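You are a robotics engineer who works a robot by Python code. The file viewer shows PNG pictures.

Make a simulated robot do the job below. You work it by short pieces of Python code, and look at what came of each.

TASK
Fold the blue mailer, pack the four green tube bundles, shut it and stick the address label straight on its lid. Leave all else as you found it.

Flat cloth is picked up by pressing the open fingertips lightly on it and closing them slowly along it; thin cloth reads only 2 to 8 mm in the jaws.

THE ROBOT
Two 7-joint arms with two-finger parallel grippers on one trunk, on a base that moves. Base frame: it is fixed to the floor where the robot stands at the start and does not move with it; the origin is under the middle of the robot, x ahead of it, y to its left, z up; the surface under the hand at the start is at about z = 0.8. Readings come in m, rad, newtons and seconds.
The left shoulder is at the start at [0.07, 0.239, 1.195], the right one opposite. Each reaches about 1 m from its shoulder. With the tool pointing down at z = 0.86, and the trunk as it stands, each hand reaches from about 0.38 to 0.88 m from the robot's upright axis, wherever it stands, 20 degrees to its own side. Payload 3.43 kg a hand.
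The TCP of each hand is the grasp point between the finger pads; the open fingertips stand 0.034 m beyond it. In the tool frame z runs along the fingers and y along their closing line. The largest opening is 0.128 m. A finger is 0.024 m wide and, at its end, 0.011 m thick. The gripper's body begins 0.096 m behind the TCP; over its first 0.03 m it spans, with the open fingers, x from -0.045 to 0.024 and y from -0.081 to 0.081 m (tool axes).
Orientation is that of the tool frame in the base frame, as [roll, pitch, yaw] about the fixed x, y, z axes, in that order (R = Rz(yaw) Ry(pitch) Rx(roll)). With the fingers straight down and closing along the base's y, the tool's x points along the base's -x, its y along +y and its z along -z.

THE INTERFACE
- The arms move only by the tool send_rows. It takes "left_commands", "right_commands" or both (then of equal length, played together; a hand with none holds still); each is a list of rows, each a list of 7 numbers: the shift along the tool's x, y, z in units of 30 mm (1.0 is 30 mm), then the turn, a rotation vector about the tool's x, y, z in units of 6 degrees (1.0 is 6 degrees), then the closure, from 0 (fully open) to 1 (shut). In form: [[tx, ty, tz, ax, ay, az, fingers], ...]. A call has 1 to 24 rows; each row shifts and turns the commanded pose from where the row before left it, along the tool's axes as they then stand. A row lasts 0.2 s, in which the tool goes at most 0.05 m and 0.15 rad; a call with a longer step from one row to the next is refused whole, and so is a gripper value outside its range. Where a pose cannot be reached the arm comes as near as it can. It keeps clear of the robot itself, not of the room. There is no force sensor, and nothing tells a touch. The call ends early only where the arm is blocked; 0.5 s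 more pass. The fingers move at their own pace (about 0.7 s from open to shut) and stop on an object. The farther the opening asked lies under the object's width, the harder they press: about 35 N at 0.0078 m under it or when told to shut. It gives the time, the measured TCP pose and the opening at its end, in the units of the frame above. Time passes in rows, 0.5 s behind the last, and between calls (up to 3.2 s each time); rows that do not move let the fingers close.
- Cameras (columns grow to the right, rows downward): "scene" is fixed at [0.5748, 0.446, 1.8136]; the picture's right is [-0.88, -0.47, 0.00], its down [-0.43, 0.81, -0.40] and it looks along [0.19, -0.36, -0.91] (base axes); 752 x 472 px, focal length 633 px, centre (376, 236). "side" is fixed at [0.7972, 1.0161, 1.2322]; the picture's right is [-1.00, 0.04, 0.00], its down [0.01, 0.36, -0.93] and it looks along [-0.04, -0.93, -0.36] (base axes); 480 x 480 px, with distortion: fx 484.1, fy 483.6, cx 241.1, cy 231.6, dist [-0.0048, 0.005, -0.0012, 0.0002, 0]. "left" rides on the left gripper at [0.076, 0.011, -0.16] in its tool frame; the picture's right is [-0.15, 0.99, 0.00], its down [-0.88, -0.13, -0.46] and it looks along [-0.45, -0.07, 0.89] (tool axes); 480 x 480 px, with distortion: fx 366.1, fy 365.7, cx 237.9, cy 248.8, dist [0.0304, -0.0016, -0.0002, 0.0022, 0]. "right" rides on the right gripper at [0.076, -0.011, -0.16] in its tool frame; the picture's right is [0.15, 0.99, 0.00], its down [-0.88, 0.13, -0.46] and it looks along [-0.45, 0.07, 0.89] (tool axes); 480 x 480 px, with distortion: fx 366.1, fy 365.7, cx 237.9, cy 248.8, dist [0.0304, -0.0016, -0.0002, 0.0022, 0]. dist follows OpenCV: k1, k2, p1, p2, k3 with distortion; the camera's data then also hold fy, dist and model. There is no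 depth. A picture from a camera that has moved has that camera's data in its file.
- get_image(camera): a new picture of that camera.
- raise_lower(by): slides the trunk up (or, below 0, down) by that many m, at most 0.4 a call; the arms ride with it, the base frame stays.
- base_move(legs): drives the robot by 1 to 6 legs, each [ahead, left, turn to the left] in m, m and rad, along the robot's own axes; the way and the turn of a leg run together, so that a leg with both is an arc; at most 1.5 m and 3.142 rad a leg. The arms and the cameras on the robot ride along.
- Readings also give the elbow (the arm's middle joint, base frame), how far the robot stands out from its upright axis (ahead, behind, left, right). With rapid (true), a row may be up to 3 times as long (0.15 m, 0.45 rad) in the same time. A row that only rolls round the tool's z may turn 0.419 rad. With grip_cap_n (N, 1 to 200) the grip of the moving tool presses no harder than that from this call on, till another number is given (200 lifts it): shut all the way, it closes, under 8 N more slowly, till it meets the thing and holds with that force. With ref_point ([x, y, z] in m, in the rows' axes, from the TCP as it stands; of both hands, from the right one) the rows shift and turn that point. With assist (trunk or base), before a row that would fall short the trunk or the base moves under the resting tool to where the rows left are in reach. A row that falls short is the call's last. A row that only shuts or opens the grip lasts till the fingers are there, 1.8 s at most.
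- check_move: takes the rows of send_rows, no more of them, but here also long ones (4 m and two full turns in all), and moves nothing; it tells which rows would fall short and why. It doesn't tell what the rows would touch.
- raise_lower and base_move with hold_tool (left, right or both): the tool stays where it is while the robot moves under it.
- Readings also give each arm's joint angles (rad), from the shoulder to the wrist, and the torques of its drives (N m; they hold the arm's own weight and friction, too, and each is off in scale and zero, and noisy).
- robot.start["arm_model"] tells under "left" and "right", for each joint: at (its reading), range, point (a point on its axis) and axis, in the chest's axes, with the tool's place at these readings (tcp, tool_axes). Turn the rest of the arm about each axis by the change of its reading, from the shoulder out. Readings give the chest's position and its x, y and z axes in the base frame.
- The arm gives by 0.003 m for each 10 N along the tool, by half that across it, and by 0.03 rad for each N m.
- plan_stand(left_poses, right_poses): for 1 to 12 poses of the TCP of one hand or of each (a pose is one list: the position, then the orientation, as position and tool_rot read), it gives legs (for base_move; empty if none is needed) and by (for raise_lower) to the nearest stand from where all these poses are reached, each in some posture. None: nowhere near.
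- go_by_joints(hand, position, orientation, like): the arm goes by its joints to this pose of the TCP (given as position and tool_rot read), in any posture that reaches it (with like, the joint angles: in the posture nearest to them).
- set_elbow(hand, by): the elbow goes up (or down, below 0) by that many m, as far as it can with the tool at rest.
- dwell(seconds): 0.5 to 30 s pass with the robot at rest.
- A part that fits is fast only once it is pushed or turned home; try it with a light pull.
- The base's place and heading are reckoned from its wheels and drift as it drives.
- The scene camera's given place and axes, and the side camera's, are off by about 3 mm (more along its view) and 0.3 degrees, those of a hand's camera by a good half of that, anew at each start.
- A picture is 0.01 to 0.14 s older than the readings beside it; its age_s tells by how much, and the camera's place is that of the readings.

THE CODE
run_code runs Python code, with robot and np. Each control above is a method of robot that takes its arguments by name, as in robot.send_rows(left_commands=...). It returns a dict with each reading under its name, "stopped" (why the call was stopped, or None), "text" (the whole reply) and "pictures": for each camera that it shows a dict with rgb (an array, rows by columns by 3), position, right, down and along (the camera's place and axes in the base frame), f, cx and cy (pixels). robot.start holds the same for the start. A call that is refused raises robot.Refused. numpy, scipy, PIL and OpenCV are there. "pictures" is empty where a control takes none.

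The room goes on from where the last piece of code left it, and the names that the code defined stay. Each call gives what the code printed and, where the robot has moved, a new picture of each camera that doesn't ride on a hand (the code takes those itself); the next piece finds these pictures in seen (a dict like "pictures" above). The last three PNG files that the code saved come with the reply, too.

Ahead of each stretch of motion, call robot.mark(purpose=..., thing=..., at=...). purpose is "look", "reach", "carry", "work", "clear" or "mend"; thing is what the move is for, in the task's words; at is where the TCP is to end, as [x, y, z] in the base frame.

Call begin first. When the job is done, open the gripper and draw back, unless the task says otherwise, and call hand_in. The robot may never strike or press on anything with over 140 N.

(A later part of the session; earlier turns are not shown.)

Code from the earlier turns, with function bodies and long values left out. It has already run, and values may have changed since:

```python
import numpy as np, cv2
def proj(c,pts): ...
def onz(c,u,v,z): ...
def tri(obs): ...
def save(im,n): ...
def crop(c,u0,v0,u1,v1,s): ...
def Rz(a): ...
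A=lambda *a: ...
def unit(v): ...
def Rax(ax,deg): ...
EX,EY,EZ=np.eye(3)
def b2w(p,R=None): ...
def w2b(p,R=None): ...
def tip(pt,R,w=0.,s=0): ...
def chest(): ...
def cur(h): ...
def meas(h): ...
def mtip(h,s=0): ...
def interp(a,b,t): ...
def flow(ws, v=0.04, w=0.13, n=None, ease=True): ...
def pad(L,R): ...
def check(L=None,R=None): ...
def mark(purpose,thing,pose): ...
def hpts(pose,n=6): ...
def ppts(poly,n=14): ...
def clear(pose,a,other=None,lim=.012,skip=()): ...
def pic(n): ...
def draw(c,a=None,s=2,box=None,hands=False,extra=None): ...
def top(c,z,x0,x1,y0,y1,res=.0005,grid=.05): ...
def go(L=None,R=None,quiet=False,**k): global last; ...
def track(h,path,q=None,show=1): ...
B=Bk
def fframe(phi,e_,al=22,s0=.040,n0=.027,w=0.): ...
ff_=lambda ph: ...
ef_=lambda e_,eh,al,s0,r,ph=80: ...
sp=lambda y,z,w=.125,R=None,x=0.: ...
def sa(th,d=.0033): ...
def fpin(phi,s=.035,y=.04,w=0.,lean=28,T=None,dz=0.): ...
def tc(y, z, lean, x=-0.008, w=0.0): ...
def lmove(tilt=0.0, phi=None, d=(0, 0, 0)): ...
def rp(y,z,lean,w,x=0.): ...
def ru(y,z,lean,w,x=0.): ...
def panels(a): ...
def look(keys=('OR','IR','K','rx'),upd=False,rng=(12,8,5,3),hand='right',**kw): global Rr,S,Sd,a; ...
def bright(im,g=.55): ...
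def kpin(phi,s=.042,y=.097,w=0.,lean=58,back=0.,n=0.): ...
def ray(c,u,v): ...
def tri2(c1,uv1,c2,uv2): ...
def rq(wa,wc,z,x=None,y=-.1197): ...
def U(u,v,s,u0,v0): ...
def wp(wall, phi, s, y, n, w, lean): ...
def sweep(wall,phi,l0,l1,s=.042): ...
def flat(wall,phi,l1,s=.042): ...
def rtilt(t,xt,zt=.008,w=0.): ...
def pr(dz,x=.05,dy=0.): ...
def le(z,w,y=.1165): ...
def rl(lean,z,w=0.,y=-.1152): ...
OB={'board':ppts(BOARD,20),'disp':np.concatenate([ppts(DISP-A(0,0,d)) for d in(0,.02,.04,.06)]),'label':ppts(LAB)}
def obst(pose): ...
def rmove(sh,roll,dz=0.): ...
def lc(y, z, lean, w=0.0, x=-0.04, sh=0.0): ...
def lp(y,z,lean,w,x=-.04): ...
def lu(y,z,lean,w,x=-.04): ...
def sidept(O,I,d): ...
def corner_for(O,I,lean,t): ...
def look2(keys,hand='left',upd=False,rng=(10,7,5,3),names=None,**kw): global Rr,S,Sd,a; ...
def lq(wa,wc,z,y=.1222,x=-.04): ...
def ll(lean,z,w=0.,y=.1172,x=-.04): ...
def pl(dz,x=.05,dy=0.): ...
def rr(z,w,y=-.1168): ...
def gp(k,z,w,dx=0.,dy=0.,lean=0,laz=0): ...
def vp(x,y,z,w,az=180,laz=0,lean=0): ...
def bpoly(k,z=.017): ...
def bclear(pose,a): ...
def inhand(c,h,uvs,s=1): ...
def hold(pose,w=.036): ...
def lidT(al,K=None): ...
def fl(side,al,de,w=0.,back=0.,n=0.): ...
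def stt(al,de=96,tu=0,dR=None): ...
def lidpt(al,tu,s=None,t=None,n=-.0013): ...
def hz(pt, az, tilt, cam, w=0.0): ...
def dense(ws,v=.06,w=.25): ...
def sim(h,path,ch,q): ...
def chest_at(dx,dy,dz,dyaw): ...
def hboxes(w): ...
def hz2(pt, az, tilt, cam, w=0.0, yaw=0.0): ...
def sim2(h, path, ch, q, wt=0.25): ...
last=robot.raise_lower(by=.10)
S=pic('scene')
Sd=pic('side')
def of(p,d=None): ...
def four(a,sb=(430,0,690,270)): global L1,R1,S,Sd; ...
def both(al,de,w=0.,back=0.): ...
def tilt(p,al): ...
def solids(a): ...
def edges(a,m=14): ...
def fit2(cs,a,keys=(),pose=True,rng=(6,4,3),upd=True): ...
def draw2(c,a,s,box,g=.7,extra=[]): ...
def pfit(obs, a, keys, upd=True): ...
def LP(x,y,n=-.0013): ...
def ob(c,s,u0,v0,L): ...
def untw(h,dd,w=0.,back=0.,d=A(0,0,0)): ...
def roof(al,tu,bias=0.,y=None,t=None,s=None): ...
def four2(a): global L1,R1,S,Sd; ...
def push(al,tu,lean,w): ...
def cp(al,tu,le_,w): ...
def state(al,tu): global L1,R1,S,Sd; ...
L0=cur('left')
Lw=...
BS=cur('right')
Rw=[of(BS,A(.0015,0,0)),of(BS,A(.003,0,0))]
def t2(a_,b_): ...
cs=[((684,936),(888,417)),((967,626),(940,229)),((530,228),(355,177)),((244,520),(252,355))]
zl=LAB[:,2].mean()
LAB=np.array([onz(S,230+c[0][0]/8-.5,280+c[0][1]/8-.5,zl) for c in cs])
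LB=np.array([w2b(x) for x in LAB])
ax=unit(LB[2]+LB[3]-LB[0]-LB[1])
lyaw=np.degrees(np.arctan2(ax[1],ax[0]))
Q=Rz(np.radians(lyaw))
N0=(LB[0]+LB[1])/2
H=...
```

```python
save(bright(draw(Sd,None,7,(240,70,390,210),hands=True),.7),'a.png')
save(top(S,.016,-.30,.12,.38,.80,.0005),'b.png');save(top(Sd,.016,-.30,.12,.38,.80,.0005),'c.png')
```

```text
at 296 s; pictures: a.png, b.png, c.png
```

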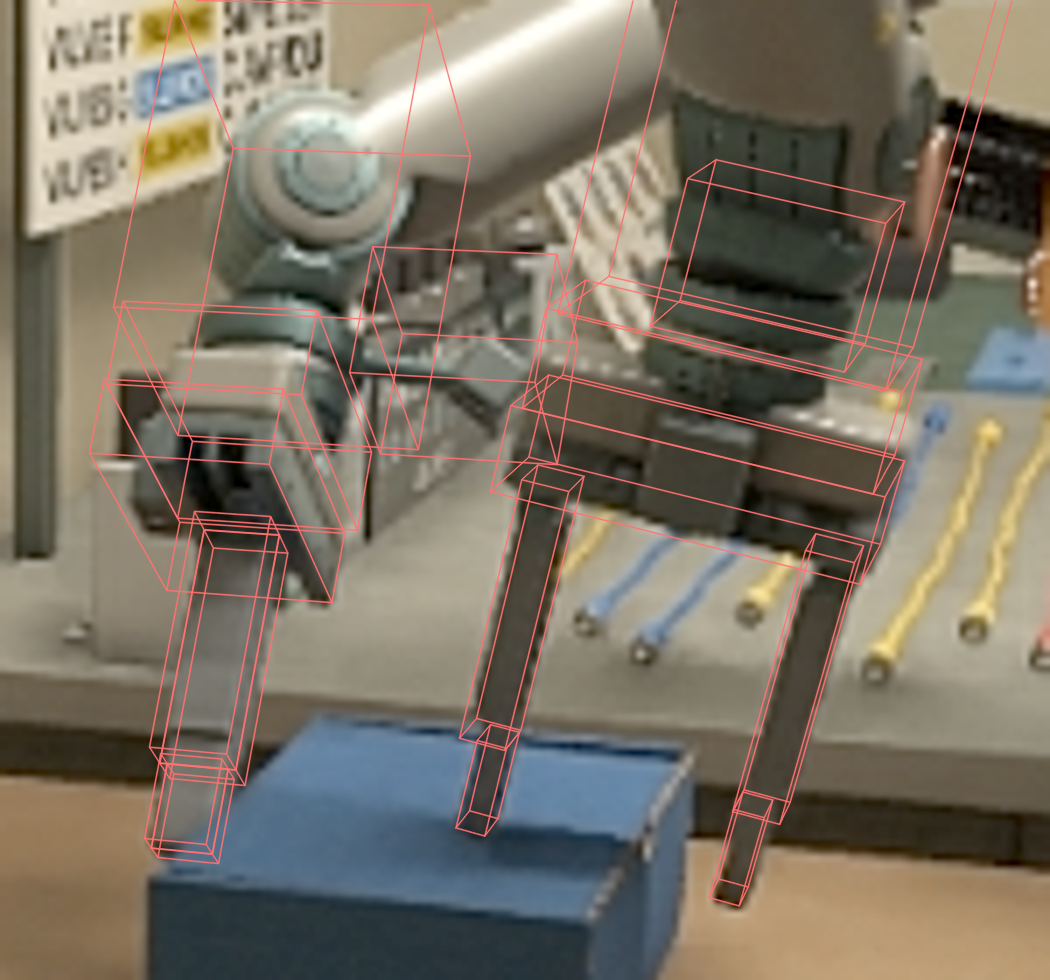

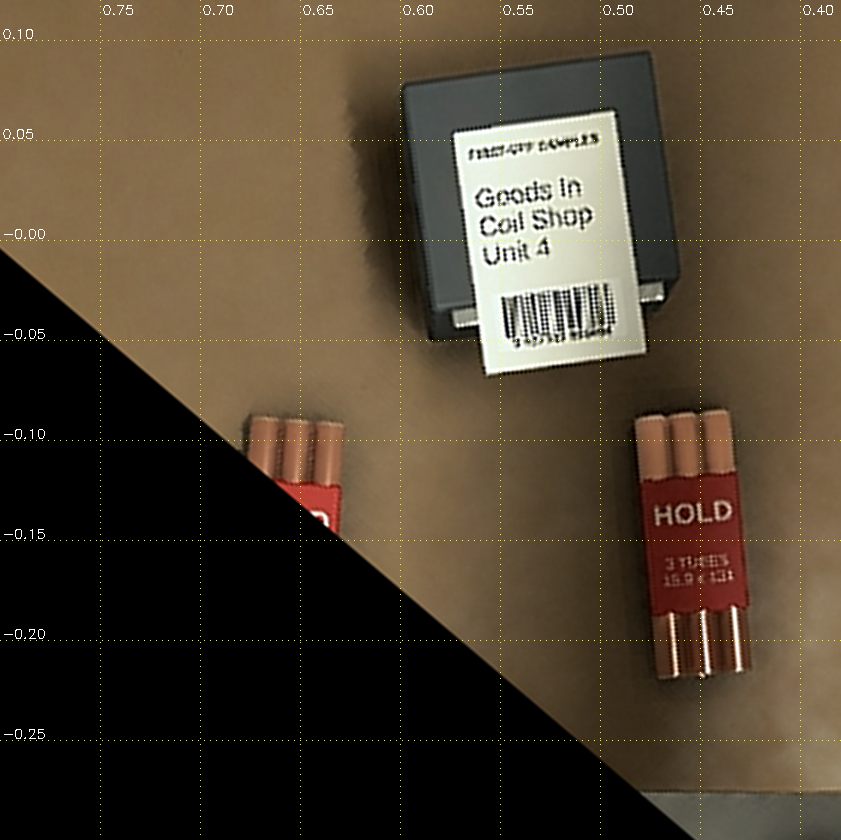

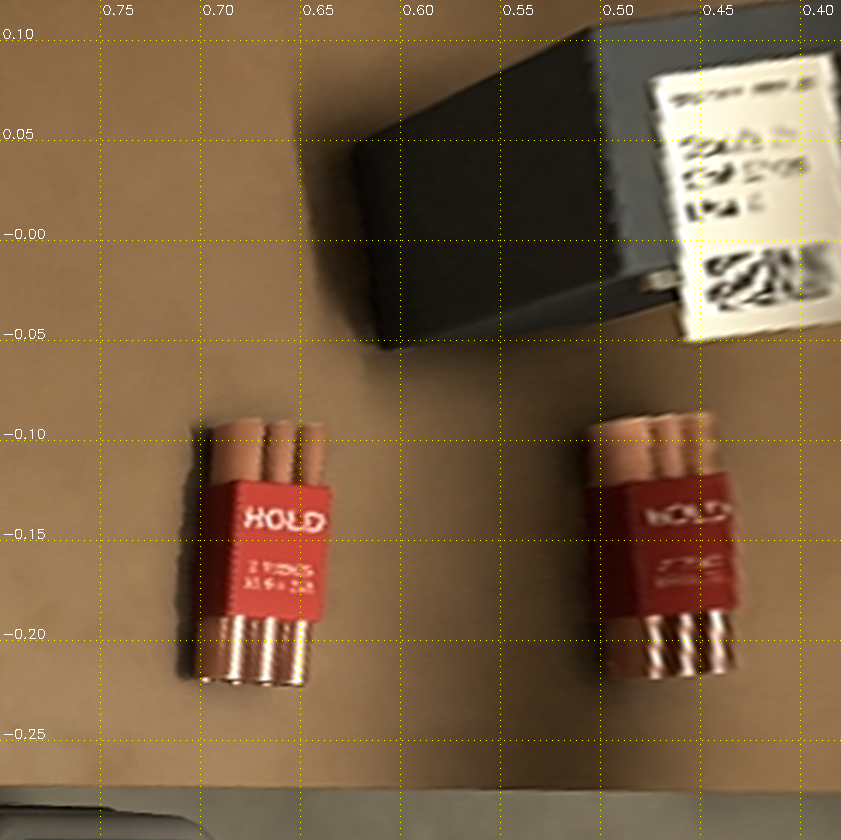

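```python
def hboxes(w):
    o=[];e=max(.064,w/2+.017)
    for s in(-1,1):
        o+=[((-.012,.012),sorted((s*w/2,s*(w/2+.011))),(0,.034)),((-.015,.015),sorted((s*w/2,s*(w/2+.017))),(-.096,0))]
    return o+[((-.027,.024),(-e,e),(-.145,-.096)),((-.045,0),(-.025,.025),(-.14,-.096)),((-.05,.05),(-.05,.05),(-.29,-.145)),((.04,.11),(-.035,.035),(-.2,-.148))]
LW={'o':b2w(N0),'yaw':np.radians(lyaw)+B['yaw']}
def labT():
    T=np.eye(4);T[:3,:3]=Rz(LW['yaw']-B['yaw']);T[:3,3]=w2b(LW['o']);return T
AZR,Y0,X0,PIT,CAM=-38.,-.012,.0115,3.,1
def lgrip(T,w,back=0.,dz=0.,pit=None,az=None,cam=None):
    p=hz([X0,Y0,dz],AZR if az is None else az,PIT if pit is None else pit,CAM if cam is None else cam,w);R=T[:3,:3]@p[1]
    return (T[:3,:3]@p[0]+T[:3,3]-R[:,2]*back,R,w)
def layT(tilt,dz=0.,x=0.,y=-.020):
    T=np.eye(4);T[:3,:3]=Rax(EY,tilt);T[:3,3]=A(x+.05775,y,.0805+dz)-T[:3,:3]@A(.1155,0,0);return T
def wbox(c,az,l,w,z): 
    Q=Rz(np.radians(az));return np.concatenate([ppts(np.array([b2w(A(*c,h)+Q@A(x,y,0)) for x,y in((-l,-w),(l,-w),(l,w),(-l,w))]),8) for h in z])
OB['red1']=wbox((-.152,.4535),3,.066,.025,(.017,));OB['red2']=wbox((-.155,.654),-1.5,.066,.025,(.017,))
T0=labT();c0=(T0@A(.033+.058,0,0,1))[:2];OB['disp']=wbox(c0,lyaw,.058,.059,(.072,.05,.03,.01));OB['bar']=wbox((T0@A(.029,0,0,1))[:2],lyaw,.0045,.05,(.072,.066));OB['label']=ppts(LAB)
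L0=cur('left')
for cam in(1,-1):
  for az in(-38,-45):
    G=lgrip(T0,.03,az=az,cam=cam);Pre=lgrip(T0,.03,.06,az=az,cam=cam);Lay=lgrip(layT(11),0,pit=0,az=az,cam=cam)
    up=of(L0,A(0,.02,.05))
    path=[up]+[tip(p,interp(L0,Pre,f)[1],.04) for p,f in(([-.08,.16,.16],.22),([-.11,.32,.17],.47),([-.13,.47,.15],.75))]+[Pre,G,of(G,A(-.03,0,.04)),interp(of(G,A(-.03,0,.05)),of(Lay,A(0,0,.04)),.5),of(Lay,A(0,0,.03)),Lay,lgrip(layT(11),.02,.05,pit=0,az=az,cam=cam)]
    print(cam,az,obst(G),round(hpts(G)[:,2].min(),3));check(path,None)
```

```text
1 -38 {'board': 217, 'disp': 15, 'label': 14, 'red1': 41, 'red2': 6, 'bar': 11} 0.015
every row is in reach
1 -45 {'board': 216, 'disp': 14, 'label': 13, 'red1': 41, 'red2': 0, 'bar': 10} 0.015
every row is in reach
-1 -38 {'board': 217, 'disp': 15, 'label': 14, 'red1': 41, 'red2': 4, 'bar': 11} 0.015
left hand would fall short: row 3, 4, 5, 9 (row 3: joint 4 at its end (1 is at the shoulder); short by 0.067 m and 0.14 rad; another posture of the arm reaches the last pose; with assist the robot looks for a place from which the rows are in reach)
-1 -45 {'board': 216, 'disp': 14, 'label': 13, 'red1': 41, 'red2': 0, 'bar': 10} 0.015
left hand would fall short: row 3, 4, 5 (row 3: joint 4 at its end (1 is at the shoulder); short by 0.063 m and 0.14 rad; another posture of the arm reaches the last pose; with assist the robot looks for a place from which the rows are in reach)
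at 296 s; pictures: scene, side
```

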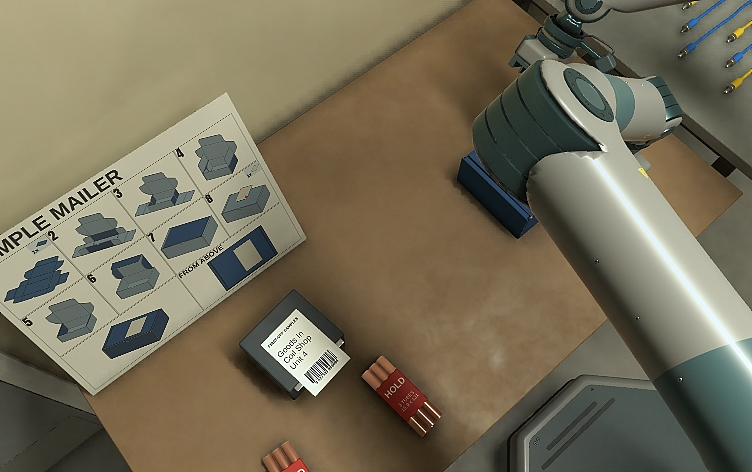

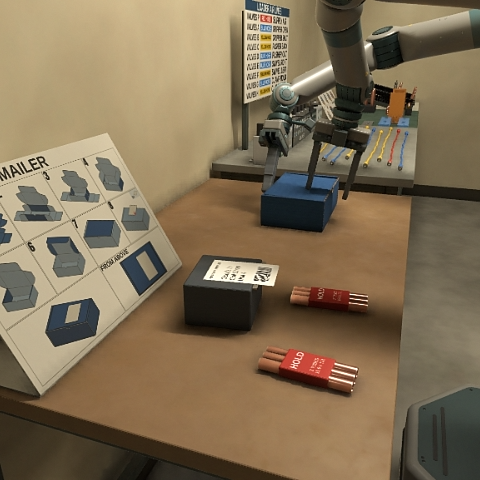

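```python
AZR,PIT=-36.,4.
L0=cur('left');R0=cur('right')
G=lgrip(T0,.03);ex=T0[:3,0];Pre=of(G,-ex*.04+A(0,.002,.001))
up=of(L0,A(0,.006,.04))
ws=[L0,up]+[tip(p,interp(L0,Pre,f)[1],w) for p,f,w in(([-.075,.13,.15],.18,.07),([-.10,.30,.165],.45,.05),([-.115,.44,.145],.74,.036),([-.112,.505,.10],.95,.03))]+[Pre]
Lw=flow(ws,v=.045,w=.14)
RH=vp(.047,-.017,.13,.034)
Rw=[R0]*2+flow([R0,of(R0,A(.008,-.003,.02)),vp(.085,.005,.118,.015,180,-90,20),RH],v=.025,w=.07)
print(len(Lw),len(Rw));a=stt(-1.5,89,90)
Lp,Rp_=pad(Lw,Rw)
for p,q in zip(Lp,Rp_): print((p[0]*1000).round(),clear(p,a,q,lim=.02),{k:v for k,v in obst(p).items() if v<60},clear(q,a,lim=.01))
t=check(Lw,Rw);track('left',Lw,show=3)
```

```text
22 13
[-74.  27. 130.] {'hand': ('cam', 43), 'zmin': np.float64(87.6)} {} {'K': ('tip-', np.float64(-0.2)), 'lid': ('tip-', np.float64(0.5)), 'zmin': np.float64(54.7)}
[-74.  42. 153.] {'hand': ('cam', 54), 'zmin': np.float64(111.1)} {} {'K': ('tip-', np.float64(-0.2)), 'lid': ('tip-', np.float64(0.5)), 'zmin': np.float64(54.7)}
[-75.  71. 168.] {'hand': ('cam', 87), 'zmin': np.float64(127.1)} {} {'K': ('tip-', np.float64(6.9)), 'lid': ('tip-', np.float64(7.1)), 'zmin': np.float64(68.9)}
[-77. 108. 178.] {'hand': ('cam', 126), 'zmin': np.float64(138.6)} {} {'K': ('tip-', np.float64(9.3)), 'lid': ('tip-', np.float64(9.6)), 'zmin': np.float64(83.6)}
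[-80. 143. 182.] {'hand': ('tip-', 159), 'zmin': np.float64(145.7)} {} {'zmin': np.float64(95.1)}
[-83. 176. 184.] {'hand': ('tip-', 188), 'zmin': np.float64(145.8)} {} {'zmin': np.float64(104.2)}
[-89. 211. 186.] {'hand': ('tip-', 221), 'zmin': np.float64(145.1)} {} {'zmin': np.float64(110.6)}
[-95. 247. 187.] {'hand': ('tip+', 255), 'zmin': np.float64(144.5)} {} {'zmin': np.float64(114.9)}
[-101.  281.  188.] {'hand': ('tip+', 275), 'zmin': np.float64(143.9)} {} {'zmin': np.float64(119.0)}
[-107.  312.  188.] {'hand': ('tip+', 289), 'zmin': np.float64(143.4)} {} {'zmin': np.float64(122.9)}
[-113.  341.  188.] {'hand': ('tip+', 303), 'zmin': np.float64(142.4)} {} {'zmin': np.float64(126.3)}
[-118.  368.  185.] {'hand': ('tip+', 317), 'zmin': np.float64(139.3)} {} {'zmin': np.float64(129.1)}
[-123.  395.  179.] {'hand': ('tip+', 338), 'zmin': np.float64(134.6)} {} {'zmin': np.float64(130.0)}
[-128.  419.  173.] {'hand': ('tip+', 364), 'zmin': np.float64(128.8)} {} {'zmin': np.float64(130.0)}
[-132.  442.  165.] {'hand': ('tip+', 388), 'zmin': np.float64(122.6)} {} {'zmin': np.float64(130.0)}
[-135.  461.  157.] {'hand': ('tip+', 411), 'zmin': np.float64(116.5)} {} {'zmin': np.float64(130.0)}
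[-137.  479.  149.] {'hand': ('tip+', 429), 'zmin': np.float64(106.5)} {'label': 59} {'zmin': np.float64(130.0)}
[-138.  498.  139.] {'hand': ('tip+', 448), 'zmin': np.float64(90.5)} {'label': 51} {'zmin': np.float64(130.0)}
[-140.  513.  126.] {'hand': ('tip+', 467), 'zmin': np.float64(73.7)} {'label': 42} {'zmin': np.float64(130.0)}
[-140.  522.  111.] {'hand': ('tip+', 481), 'zmin': np.float64(55.5)} {'label': 35, 'red2': 49, 'bar': 59} {'zmin': np.float64(130.0)}
[-136.  524.   90.] {'hand': ('tip+', 490), 'zmin': np.float64(32.5)} {'label': 29, 'red1': 47, 'red2': 29, 'bar': 53} {'zmin': np.float64(130.0)}
[-129.  524.   76.] {'hand': ('tip+', 494), 'zmin': np.float64(18.8)} {'disp': 56, 'label': 26, 'red1': 35, 'red2': 24, 'bar': 47} {'zmin': np.float64(130.0)}
every row is in reach
0 [ 1.78 -0.04 -2.2   1.73 -1.64  0.94  0.22] 0.0 elbow [-0.12  0.3   0.56]
3 [ 1.83  0.31 -2.17  1.98 -1.73  0.78  0.42] 0.0 elbow [-0.14  0.45  0.58]
6 [ 1.78  0.74 -2.18  2.15 -1.84  0.58  0.51] 0.0 elbow [-0.21  0.61  0.55]
9 [ 1.73  1.13 -2.22  2.18 -1.61  0.34  0.28] 0.0 elbow [-0.33  0.72  0.51]
12 [ 1.28  1.42 -1.86  2.11 -0.74  0.26 -0.52] 0.0 elbow [-0.45  0.76  0.46]
15 [ 0.77  1.5  -1.54  2.    0.5   0.4  -1.58] 0.0 elbow [-0.49  0.77  0.45]
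18 [ 0.6   1.47 -1.58  1.88  1.01  0.71 -1.8 ] 0.0 elbow [-0.5   0.77  0.43]
21 [ 0.48  1.33 -1.59  1.78  1.3   0.91 -1.82] 0.0 elbow [-0.48  0.75  0.38]
at 296 s; pictures: scene, side
```

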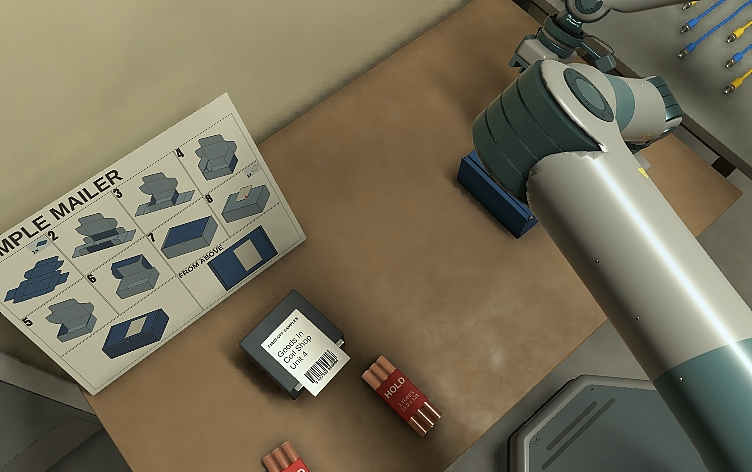

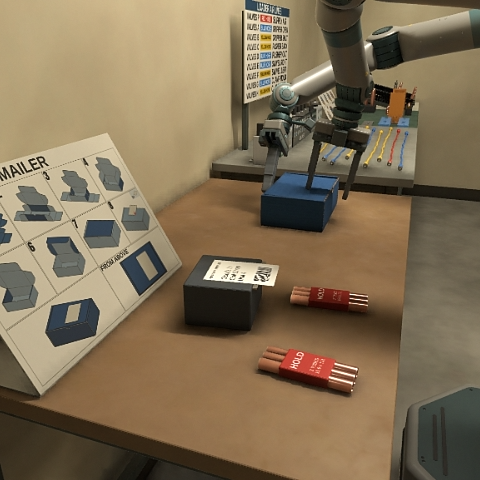

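```python
Lw=Lw[:-1]+[interp(Lw[-2],Pre,.7),Pre]
mark('reach','address label',Pre)
go(Lw,Rw)
S=pic('scene');Sd=pic('side');L1=pic('left');R1=pic('right')
LBp=[w2b(x) for x in LAB]
save(bright(draw(L1,None,2,hands=True,extra=[LBp]),.7),'a.png');save(draw2(R1,stt(-1.5,89,90),2,(0,0,480,480)),'b.png');save(bright(draw(Sd,None,4,(170,150,420,400),hands=True),.7),'c.png')
print(T0[:3,:3].T@(mtip('left')-T0[:3,3]))
```

```text
left tcp [-130.2  522.7   76.4] err [-0.9 -1.4  0.4] rot [-0.1 -0.  -0.3] w 0.0304 q [ 0.35  1.33 -1.43  1.8   1.27  0.87 -1.83] tq [5.49, 13.7, 8.69, 2.98, 0.2, 1.0, -0.12]
right tcp [ 44.9 -18.4 163. ] err [-2.1 -1.4 -1. ] rot [-0.3 -0.1 -0.2] w 0.0338 q [ 1.78  0.34 -2.21  1.49  1.85 -1.04  1.01] tq [29.51, -0.29, 7.73, -2.5, -0.37, -0.14, 0.01]
[-0.02936242 -0.0114595   0.0014434 ]
at 303 s; pictures: scene, side, a.png, b.png, c.png
```

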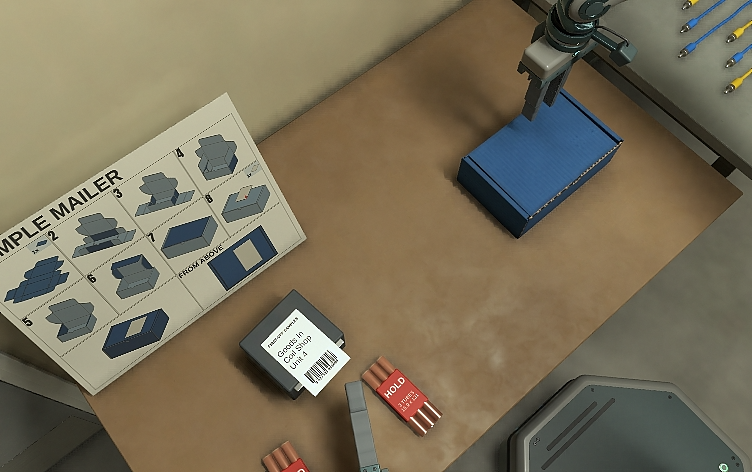

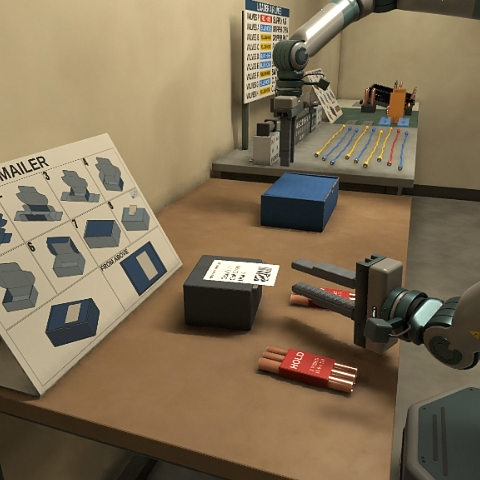

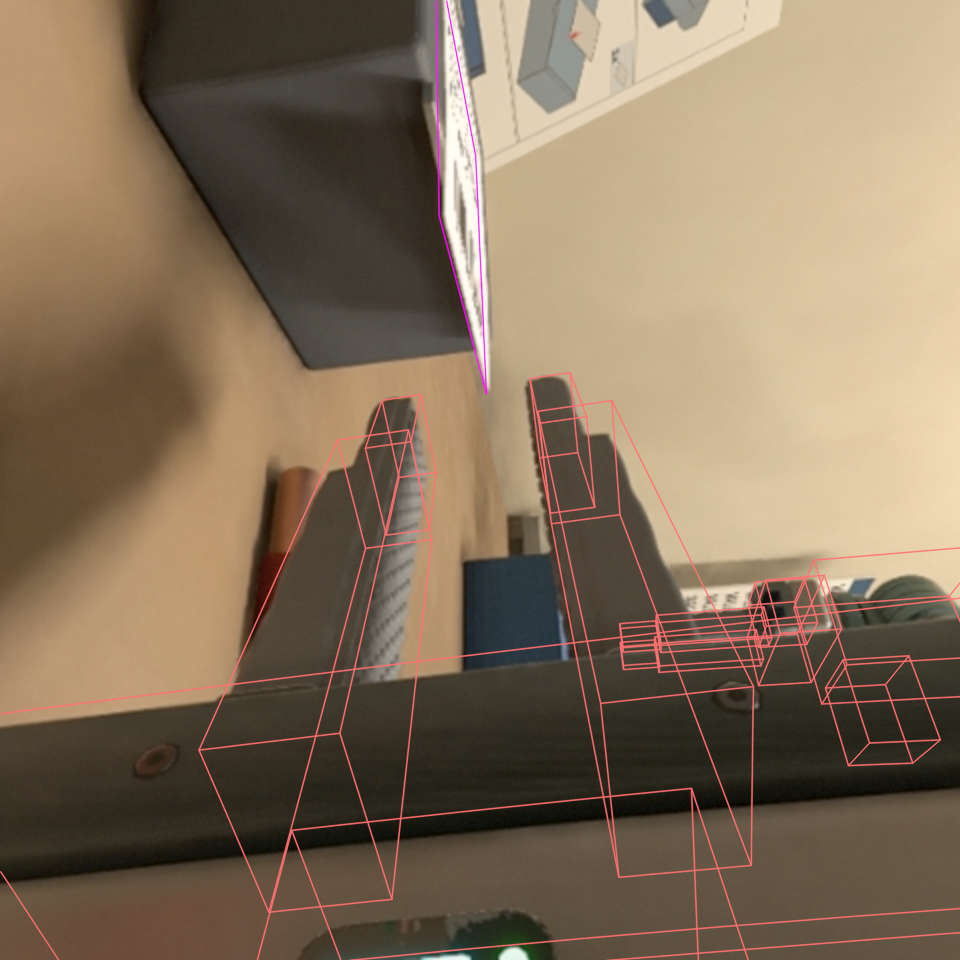

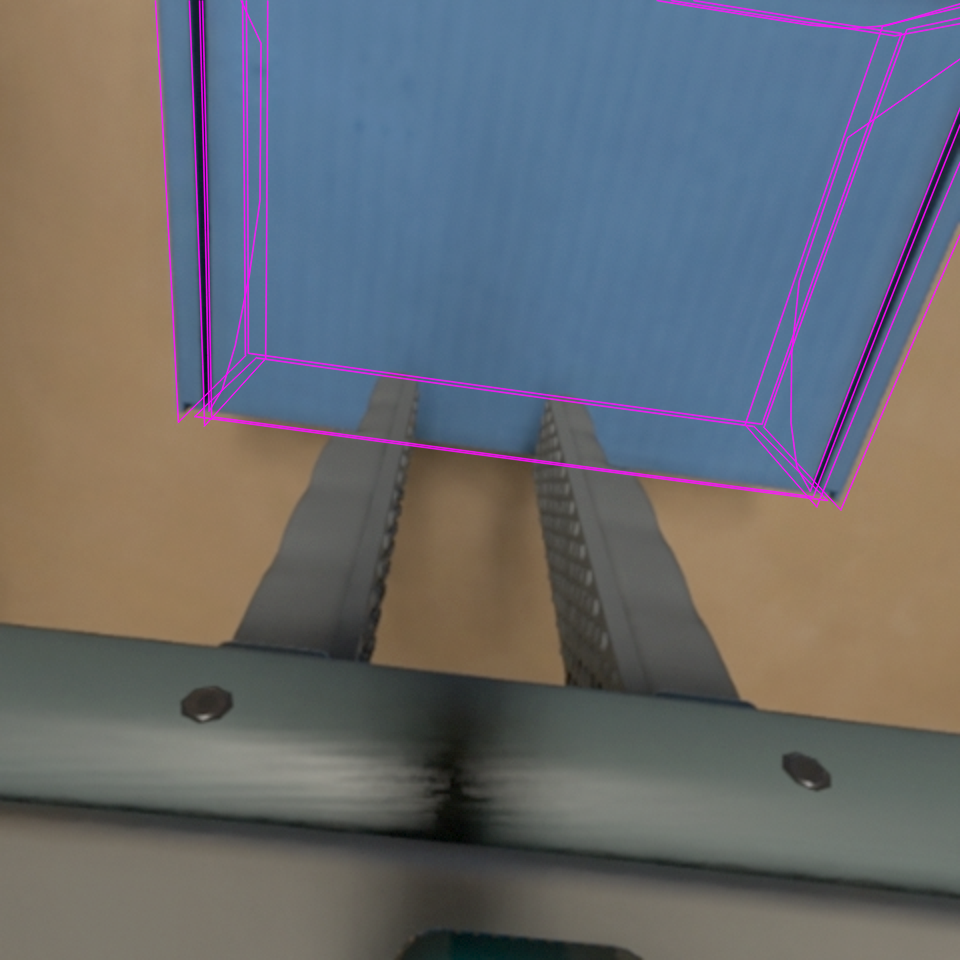

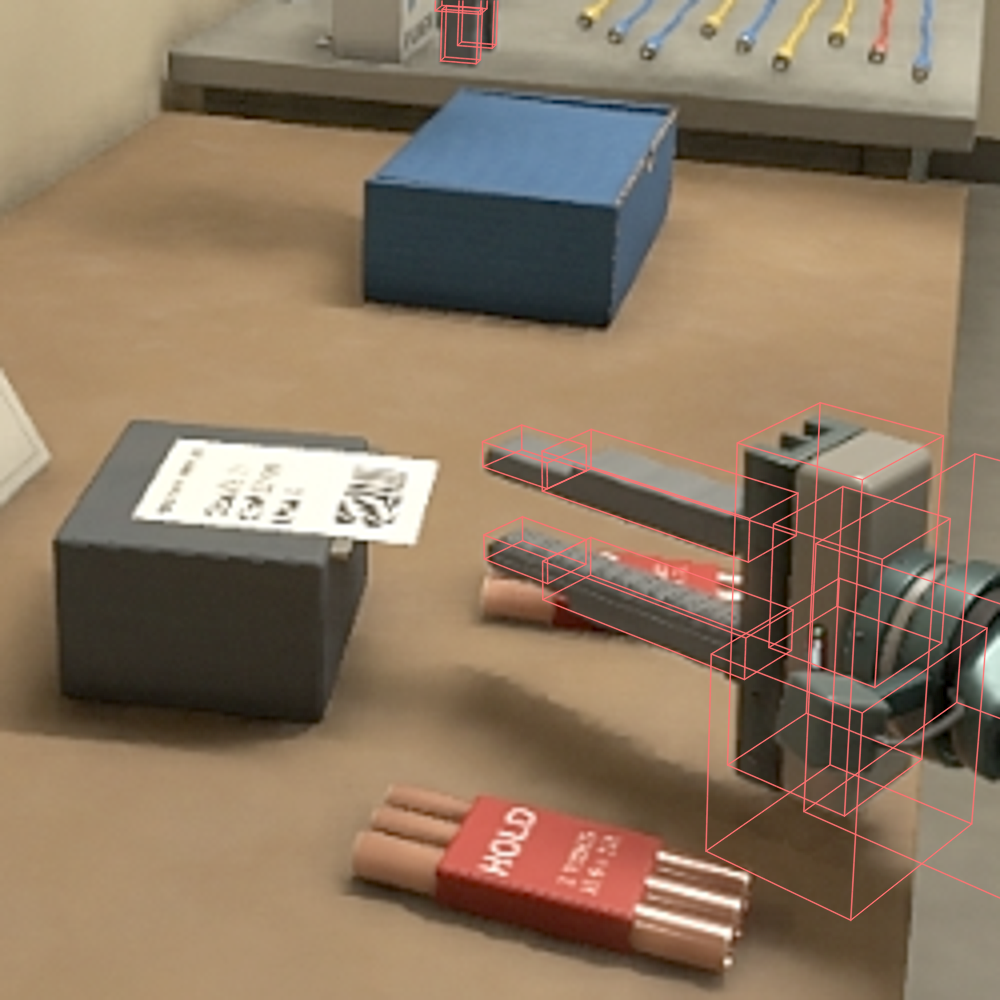

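```python
Gc=of(G,A(0,.002,.001)+ex*.001)
Lw=[(interp(Pre,Gc,f)[0],Gc[1],w) for f,w in((.25,.028),(.6,.024),(.88,.02),(1,.016))]+[(Gc[0],Gc[1],.008),(Gc[0]+A(0,0,.0005),Gc[1],.003),(Gc[0]+A(0,0,.001),Gc[1],0.)]
mark('reach','address label',Gc)
go(Lw,None)
def lablook(T):
    global S,Sd,L1
    S=pic('scene');Sd=pic('side');L1=pic('left');P=[(T@A(x,y,0,1))[:3] for x,y in((0,.038),(0,-.038),(.1155,-.038),(.1155,.038))]
    uv=proj(S,np.array([b2w(p) for p in P])).mean(0).astype(int);ud=proj(Sd,np.array([b2w(p) for p in P])).mean(0).astype(int)
    save(bright(draw(L1,None,3,(130,0,370,300),extra=[P]),.7),'a.png');save(draw(S,None,7,(uv[0]-70,uv[1]-70,uv[0]+70,min(472,uv[1]+70)),extra=[P]),'b.png');save(bright(draw(Sd,None,8,(ud[0]-65,ud[1]-45,ud[0]+75,ud[1]+60),extra=[P]),.8),'c.png')
lablook(T0);print(T0[:3,:3].T@(mtip('left')-T0[:3,3]))
```

```text
left tcp [-88.3 526.9  78.5] err [ 0.4 -2.6  1.5] rot [-1.2 -0.6 -0.2] w 0.0001 q [ 0.44  1.29 -1.44  1.73  1.25  0.83 -1.74] tq [5.08, 12.79, 6.82, 0.84, -0.16, 0.18, -0.53]
right tcp [ 45.1 -18.4 162.9] err [-1.9 -1.4 -1.1] rot [-0.3 -0.1 -0.2] w 0.0338 q [ 1.79  0.34 -2.2   1.49  1.85 -1.04  1.01] tq [29.92, -1.43, 8.28, -3.19, -0.3, -0.09, -0.1]
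[ 0.01274685 -0.01277458  0.00418839]
at 305 s; pictures: scene, side, a.png, b.png, c.png
```

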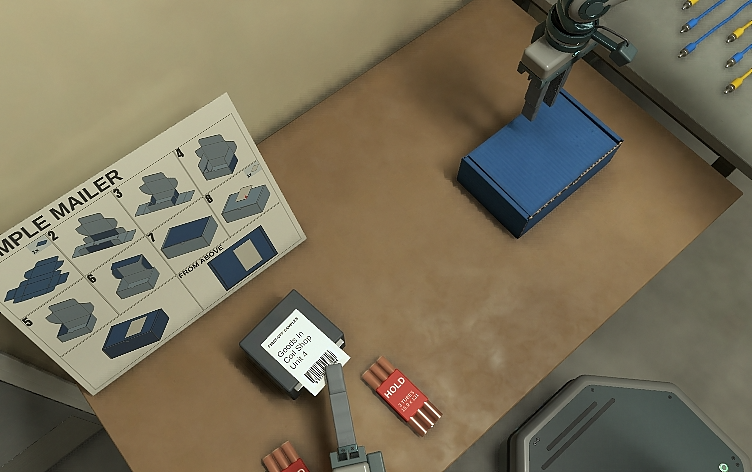

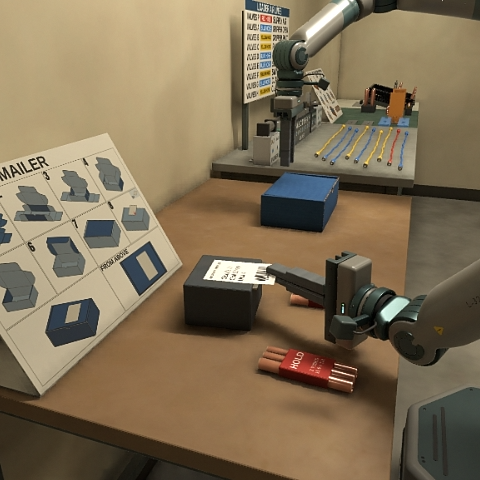

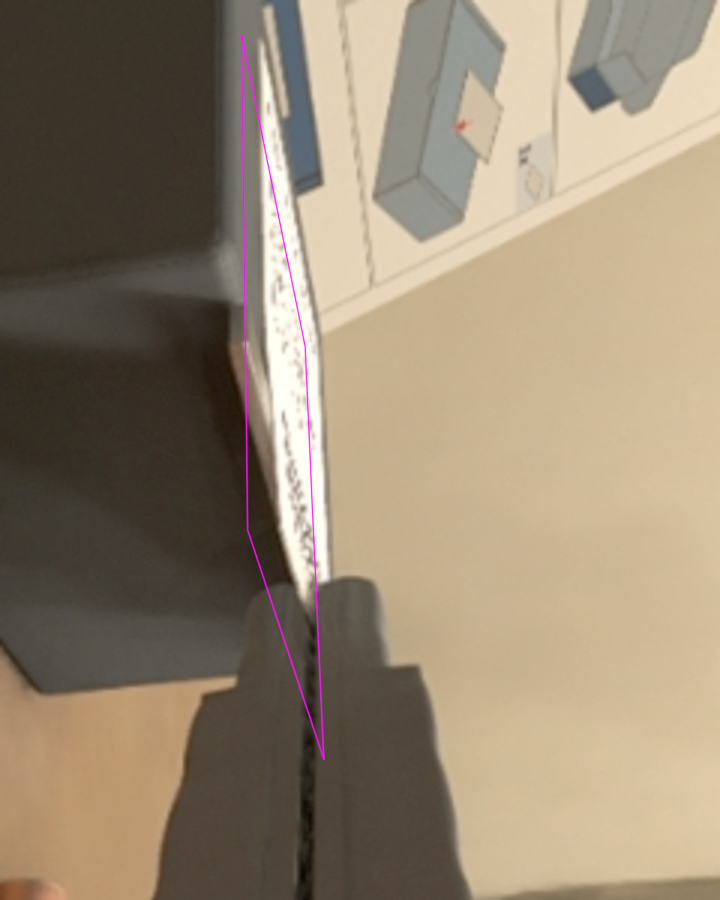

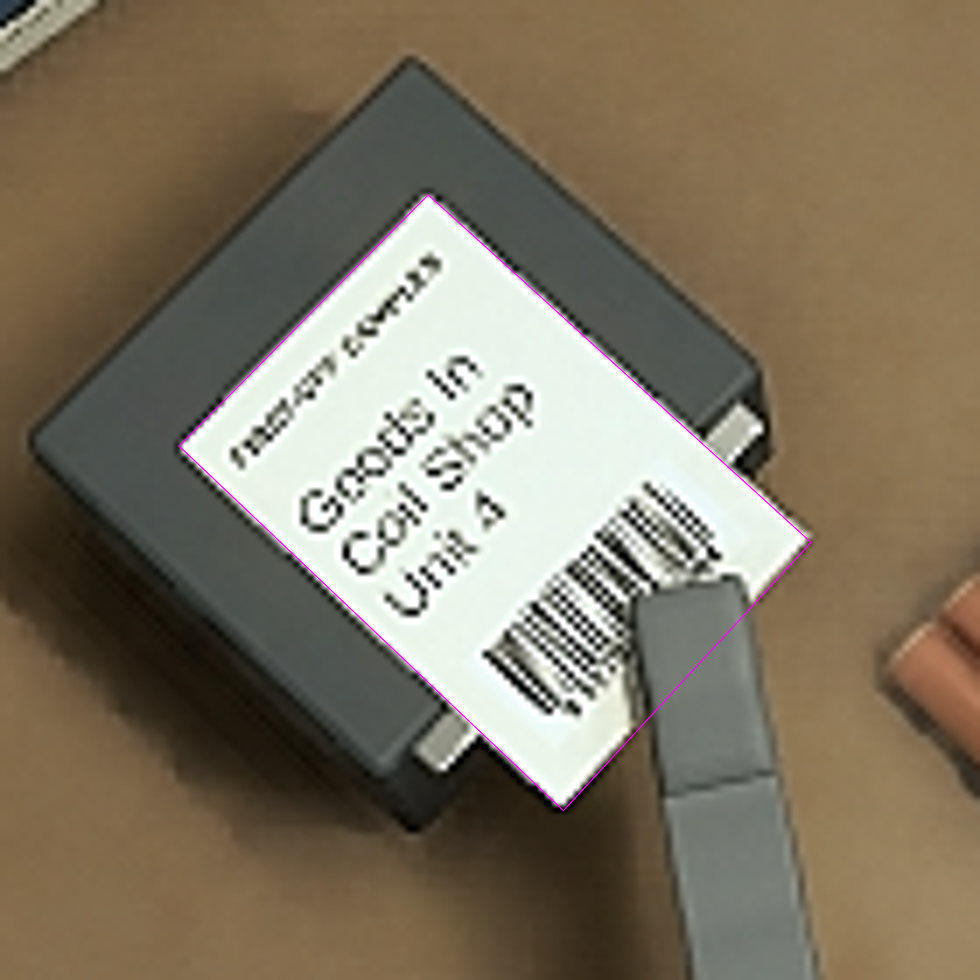

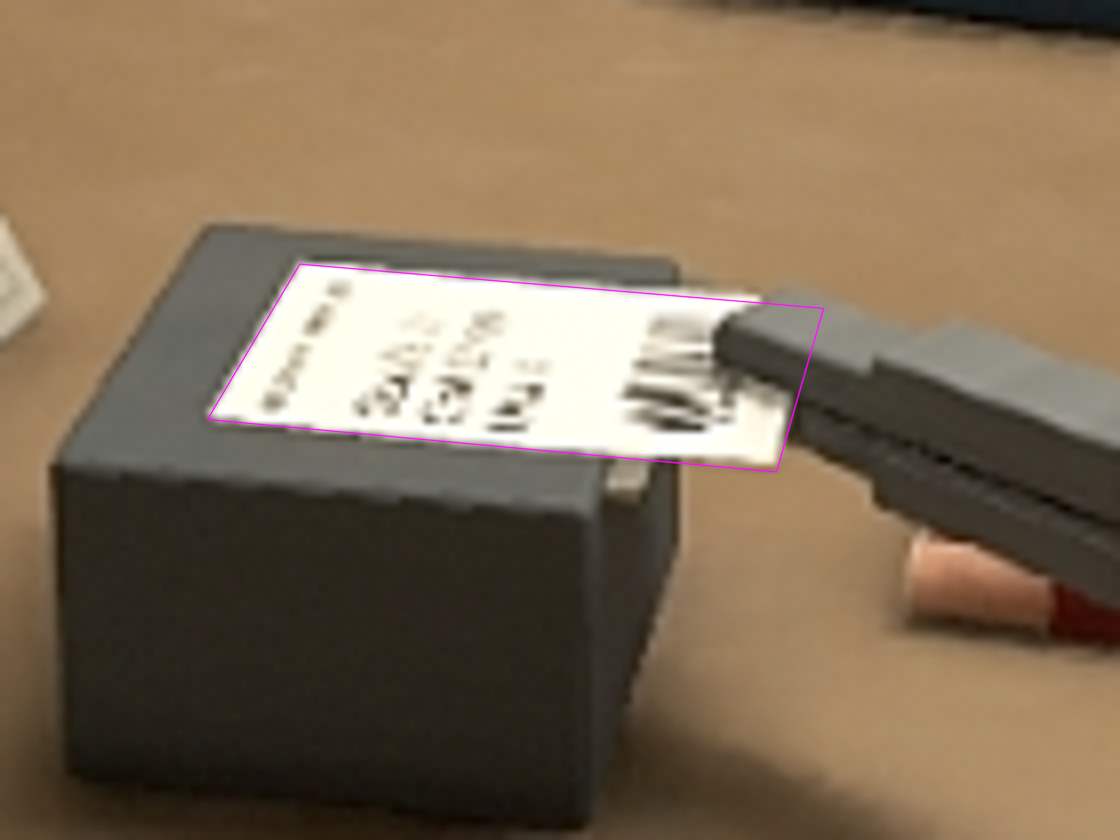

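```python
L0=cur('left');Pg=meas('left')
Lw=[of(L0,-ex*x+A(0,0,z)) for x,z in((.0,.004),(.001,.010),(.004,.018),(.009,.028))]
mark('carry','address label',Lw[-1])
go(Lw,None)
def heldT(p=None):
    p=p or meas('left');G_=lgrip(np.eye(4),0,pit=0);Tg=np.eye(4);Tg[:3,:3]=G_[1];Tg[:3,3]=G_[0]+A(.0012,-.0008,0)
    Th=np.eye(4);Th[:3,:3]=p[1];Th[:3,3]=p[0];return Th@np.linalg.inv(Tg)
lablook(heldT())
```

```text
left tcp [-98.  525.2 104. ] err [-0.4 -3.1 -1. ] rot [-0.3  0.1 -0.2] w 0.0 q [ 0.44  1.36 -1.43  1.82  1.29  0.79 -1.79] tq [6.73, 13.36, 9.66, 2.21, 0.09, 1.13, -0.05]
right tcp [ 45.1 -18.4 163.1] err [-1.9 -1.4 -0.9] rot [-0.3 -0.1 -0.2] w 0.0338 q [ 1.79  0.34 -2.2   1.49  1.85 -1.04  1.01] tq [29.71, -0.35, 7.24, -2.86, -0.28, -0.02, -0.08]
at 307 s; pictures: scene, side, a.png, b.png, c.png
```

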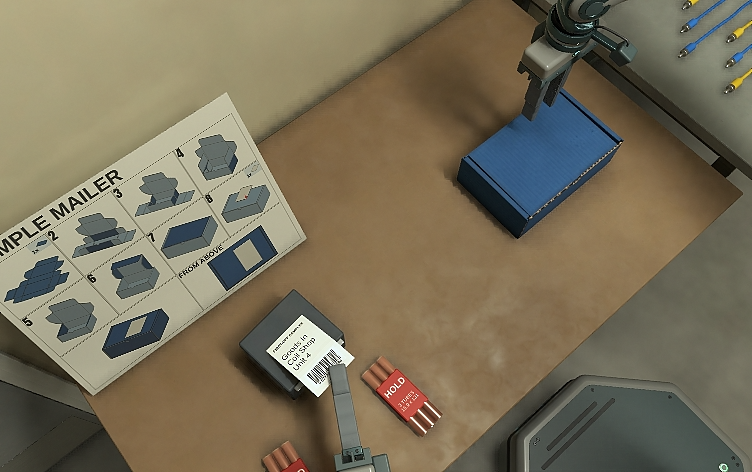

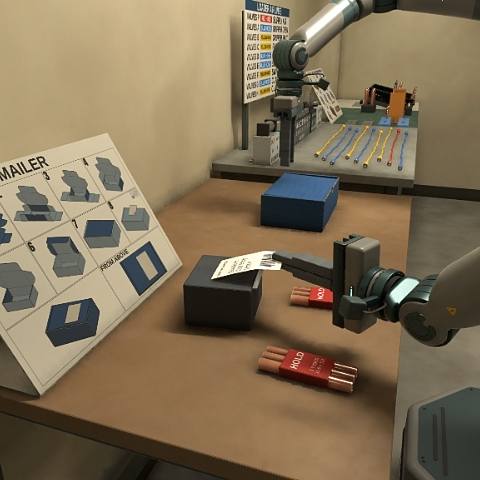

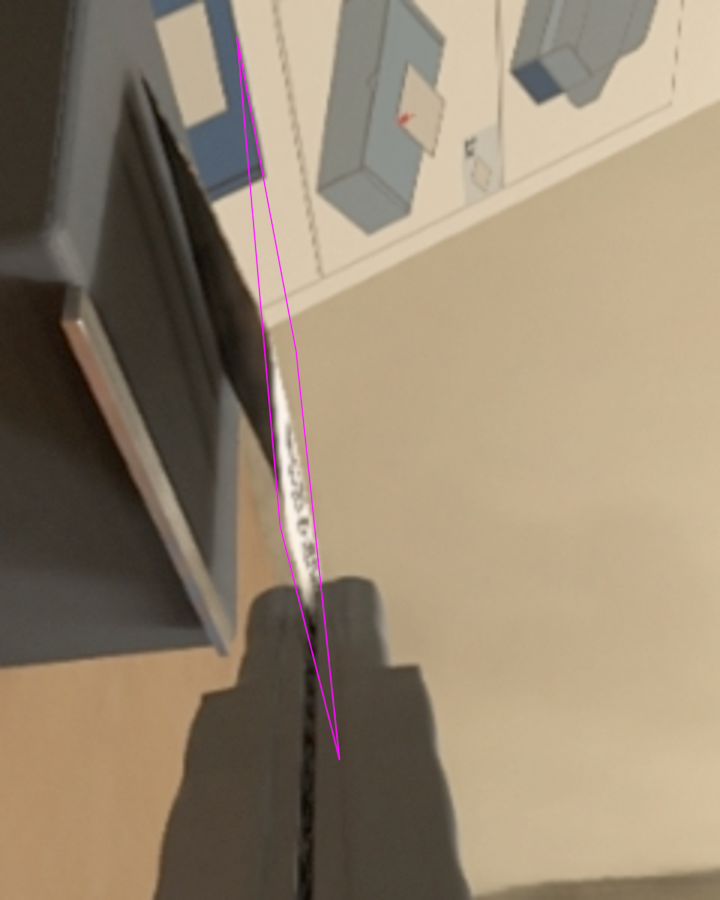

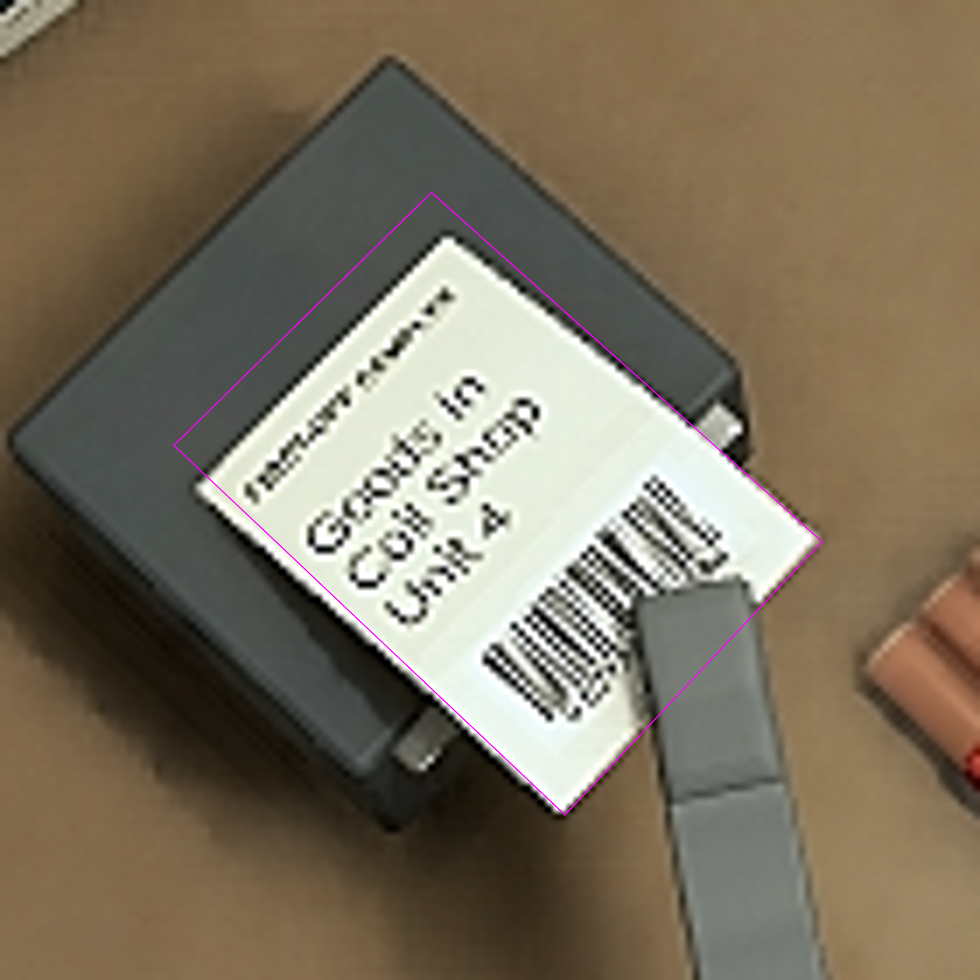

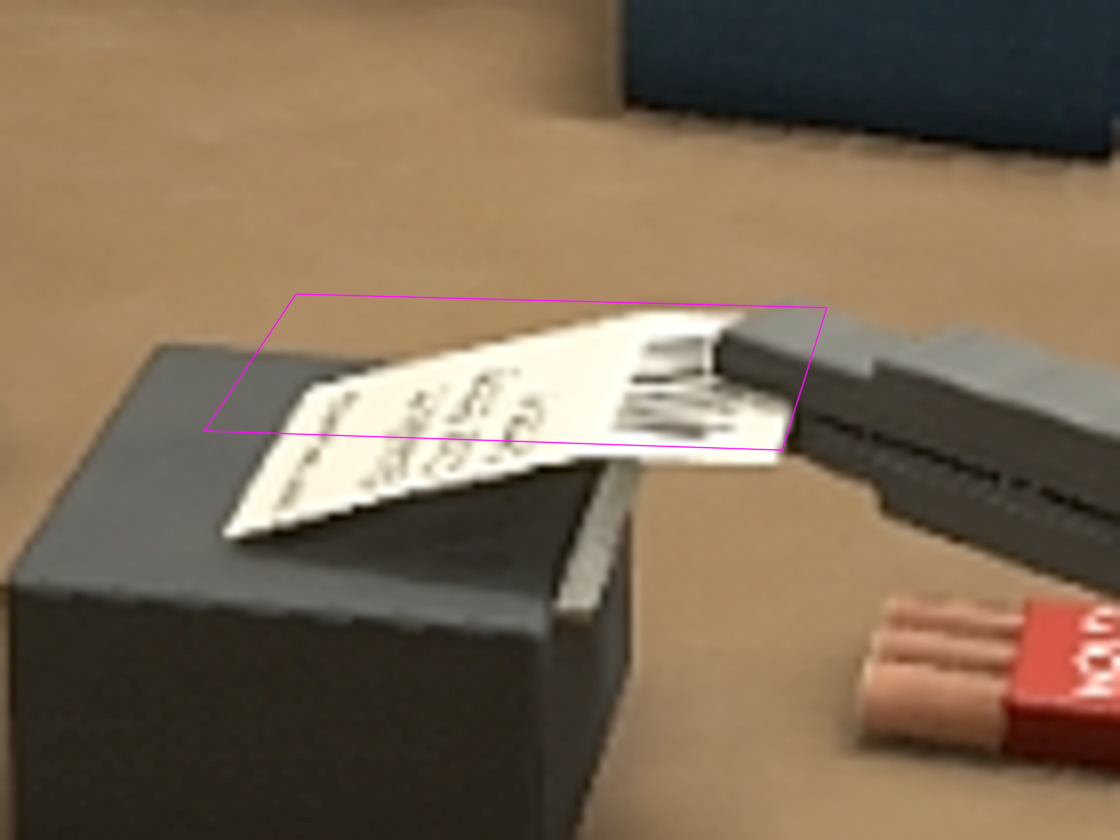

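```python
L0=cur('left')
def hand_for(T,w=0.):
    G_=lgrip(np.eye(4),0,pit=0);R=T[:3,:3]@G_[1];return (T[:3,:3]@(G_[0]+A(.0012,-.0008,0))+T[:3,3],R,w)
def nearT(x,y,z,tilt=0.,yaw=0.,roll=0.):
    T=np.eye(4);T[:3,:3]=Rz(np.radians(yaw))@Rax(EY,tilt)@Rax(EX,roll);T[:3,3]=[x,y,z];return T
M=of(hand_for(nearT(-.066,.20,.15,2)),A(0,.003,0))
Lw=flow([L0,of(L0,A(-.003,-.004,.028)),of(interp(L0,M,.25),A(0,0,.036)),M],v=.04)
print(len(Lw),[(p[0]*1000).round() for p in Lw])
t=check(Lw+[hand_for(nearT(-.056,-.02,.11,4))],None)
if 'every row' in t:
    mark('carry','address label',M)
    go(Lw,None);lablook(heldT())
```

```text
10 [array([-100.,  526.,  130.]), array([-98., 501., 145.]), array([-94., 457., 152.]), array([-91., 419., 152.]), array([-89., 381., 152.]), array([-86., 343., 152.]), array([-84., 305., 152.]), array([-83., 267., 152.]), array([-81., 228., 151.]), array([-81., 210., 151.])]
every row is in reach
left tcp [-82.4 206.1 153.3] err [-1.6 -4.1  2.8] rot [-0.1 -0.2  0. ] w 0.0 q [ 0.57  0.88 -1.44  2.15  2.07  0.71 -2.87] tq [10.27, 5.57, 9.31, 8.08, -0.41, 0.41, -0.15]
right tcp [ 45.4 -18.7 163.1] err [-1.6 -1.7 -0.9] rot [-0.3 -0.1 -0.2] w 0.0338 q [ 1.78  0.34 -2.21  1.49  1.85 -1.04  1.01] tq [30.15, -0.46, 7.81, -2.65, -0.46, -0.02, -0.07]
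at 309 s; pictures: scene, side, a.png, b.png, c.png
```

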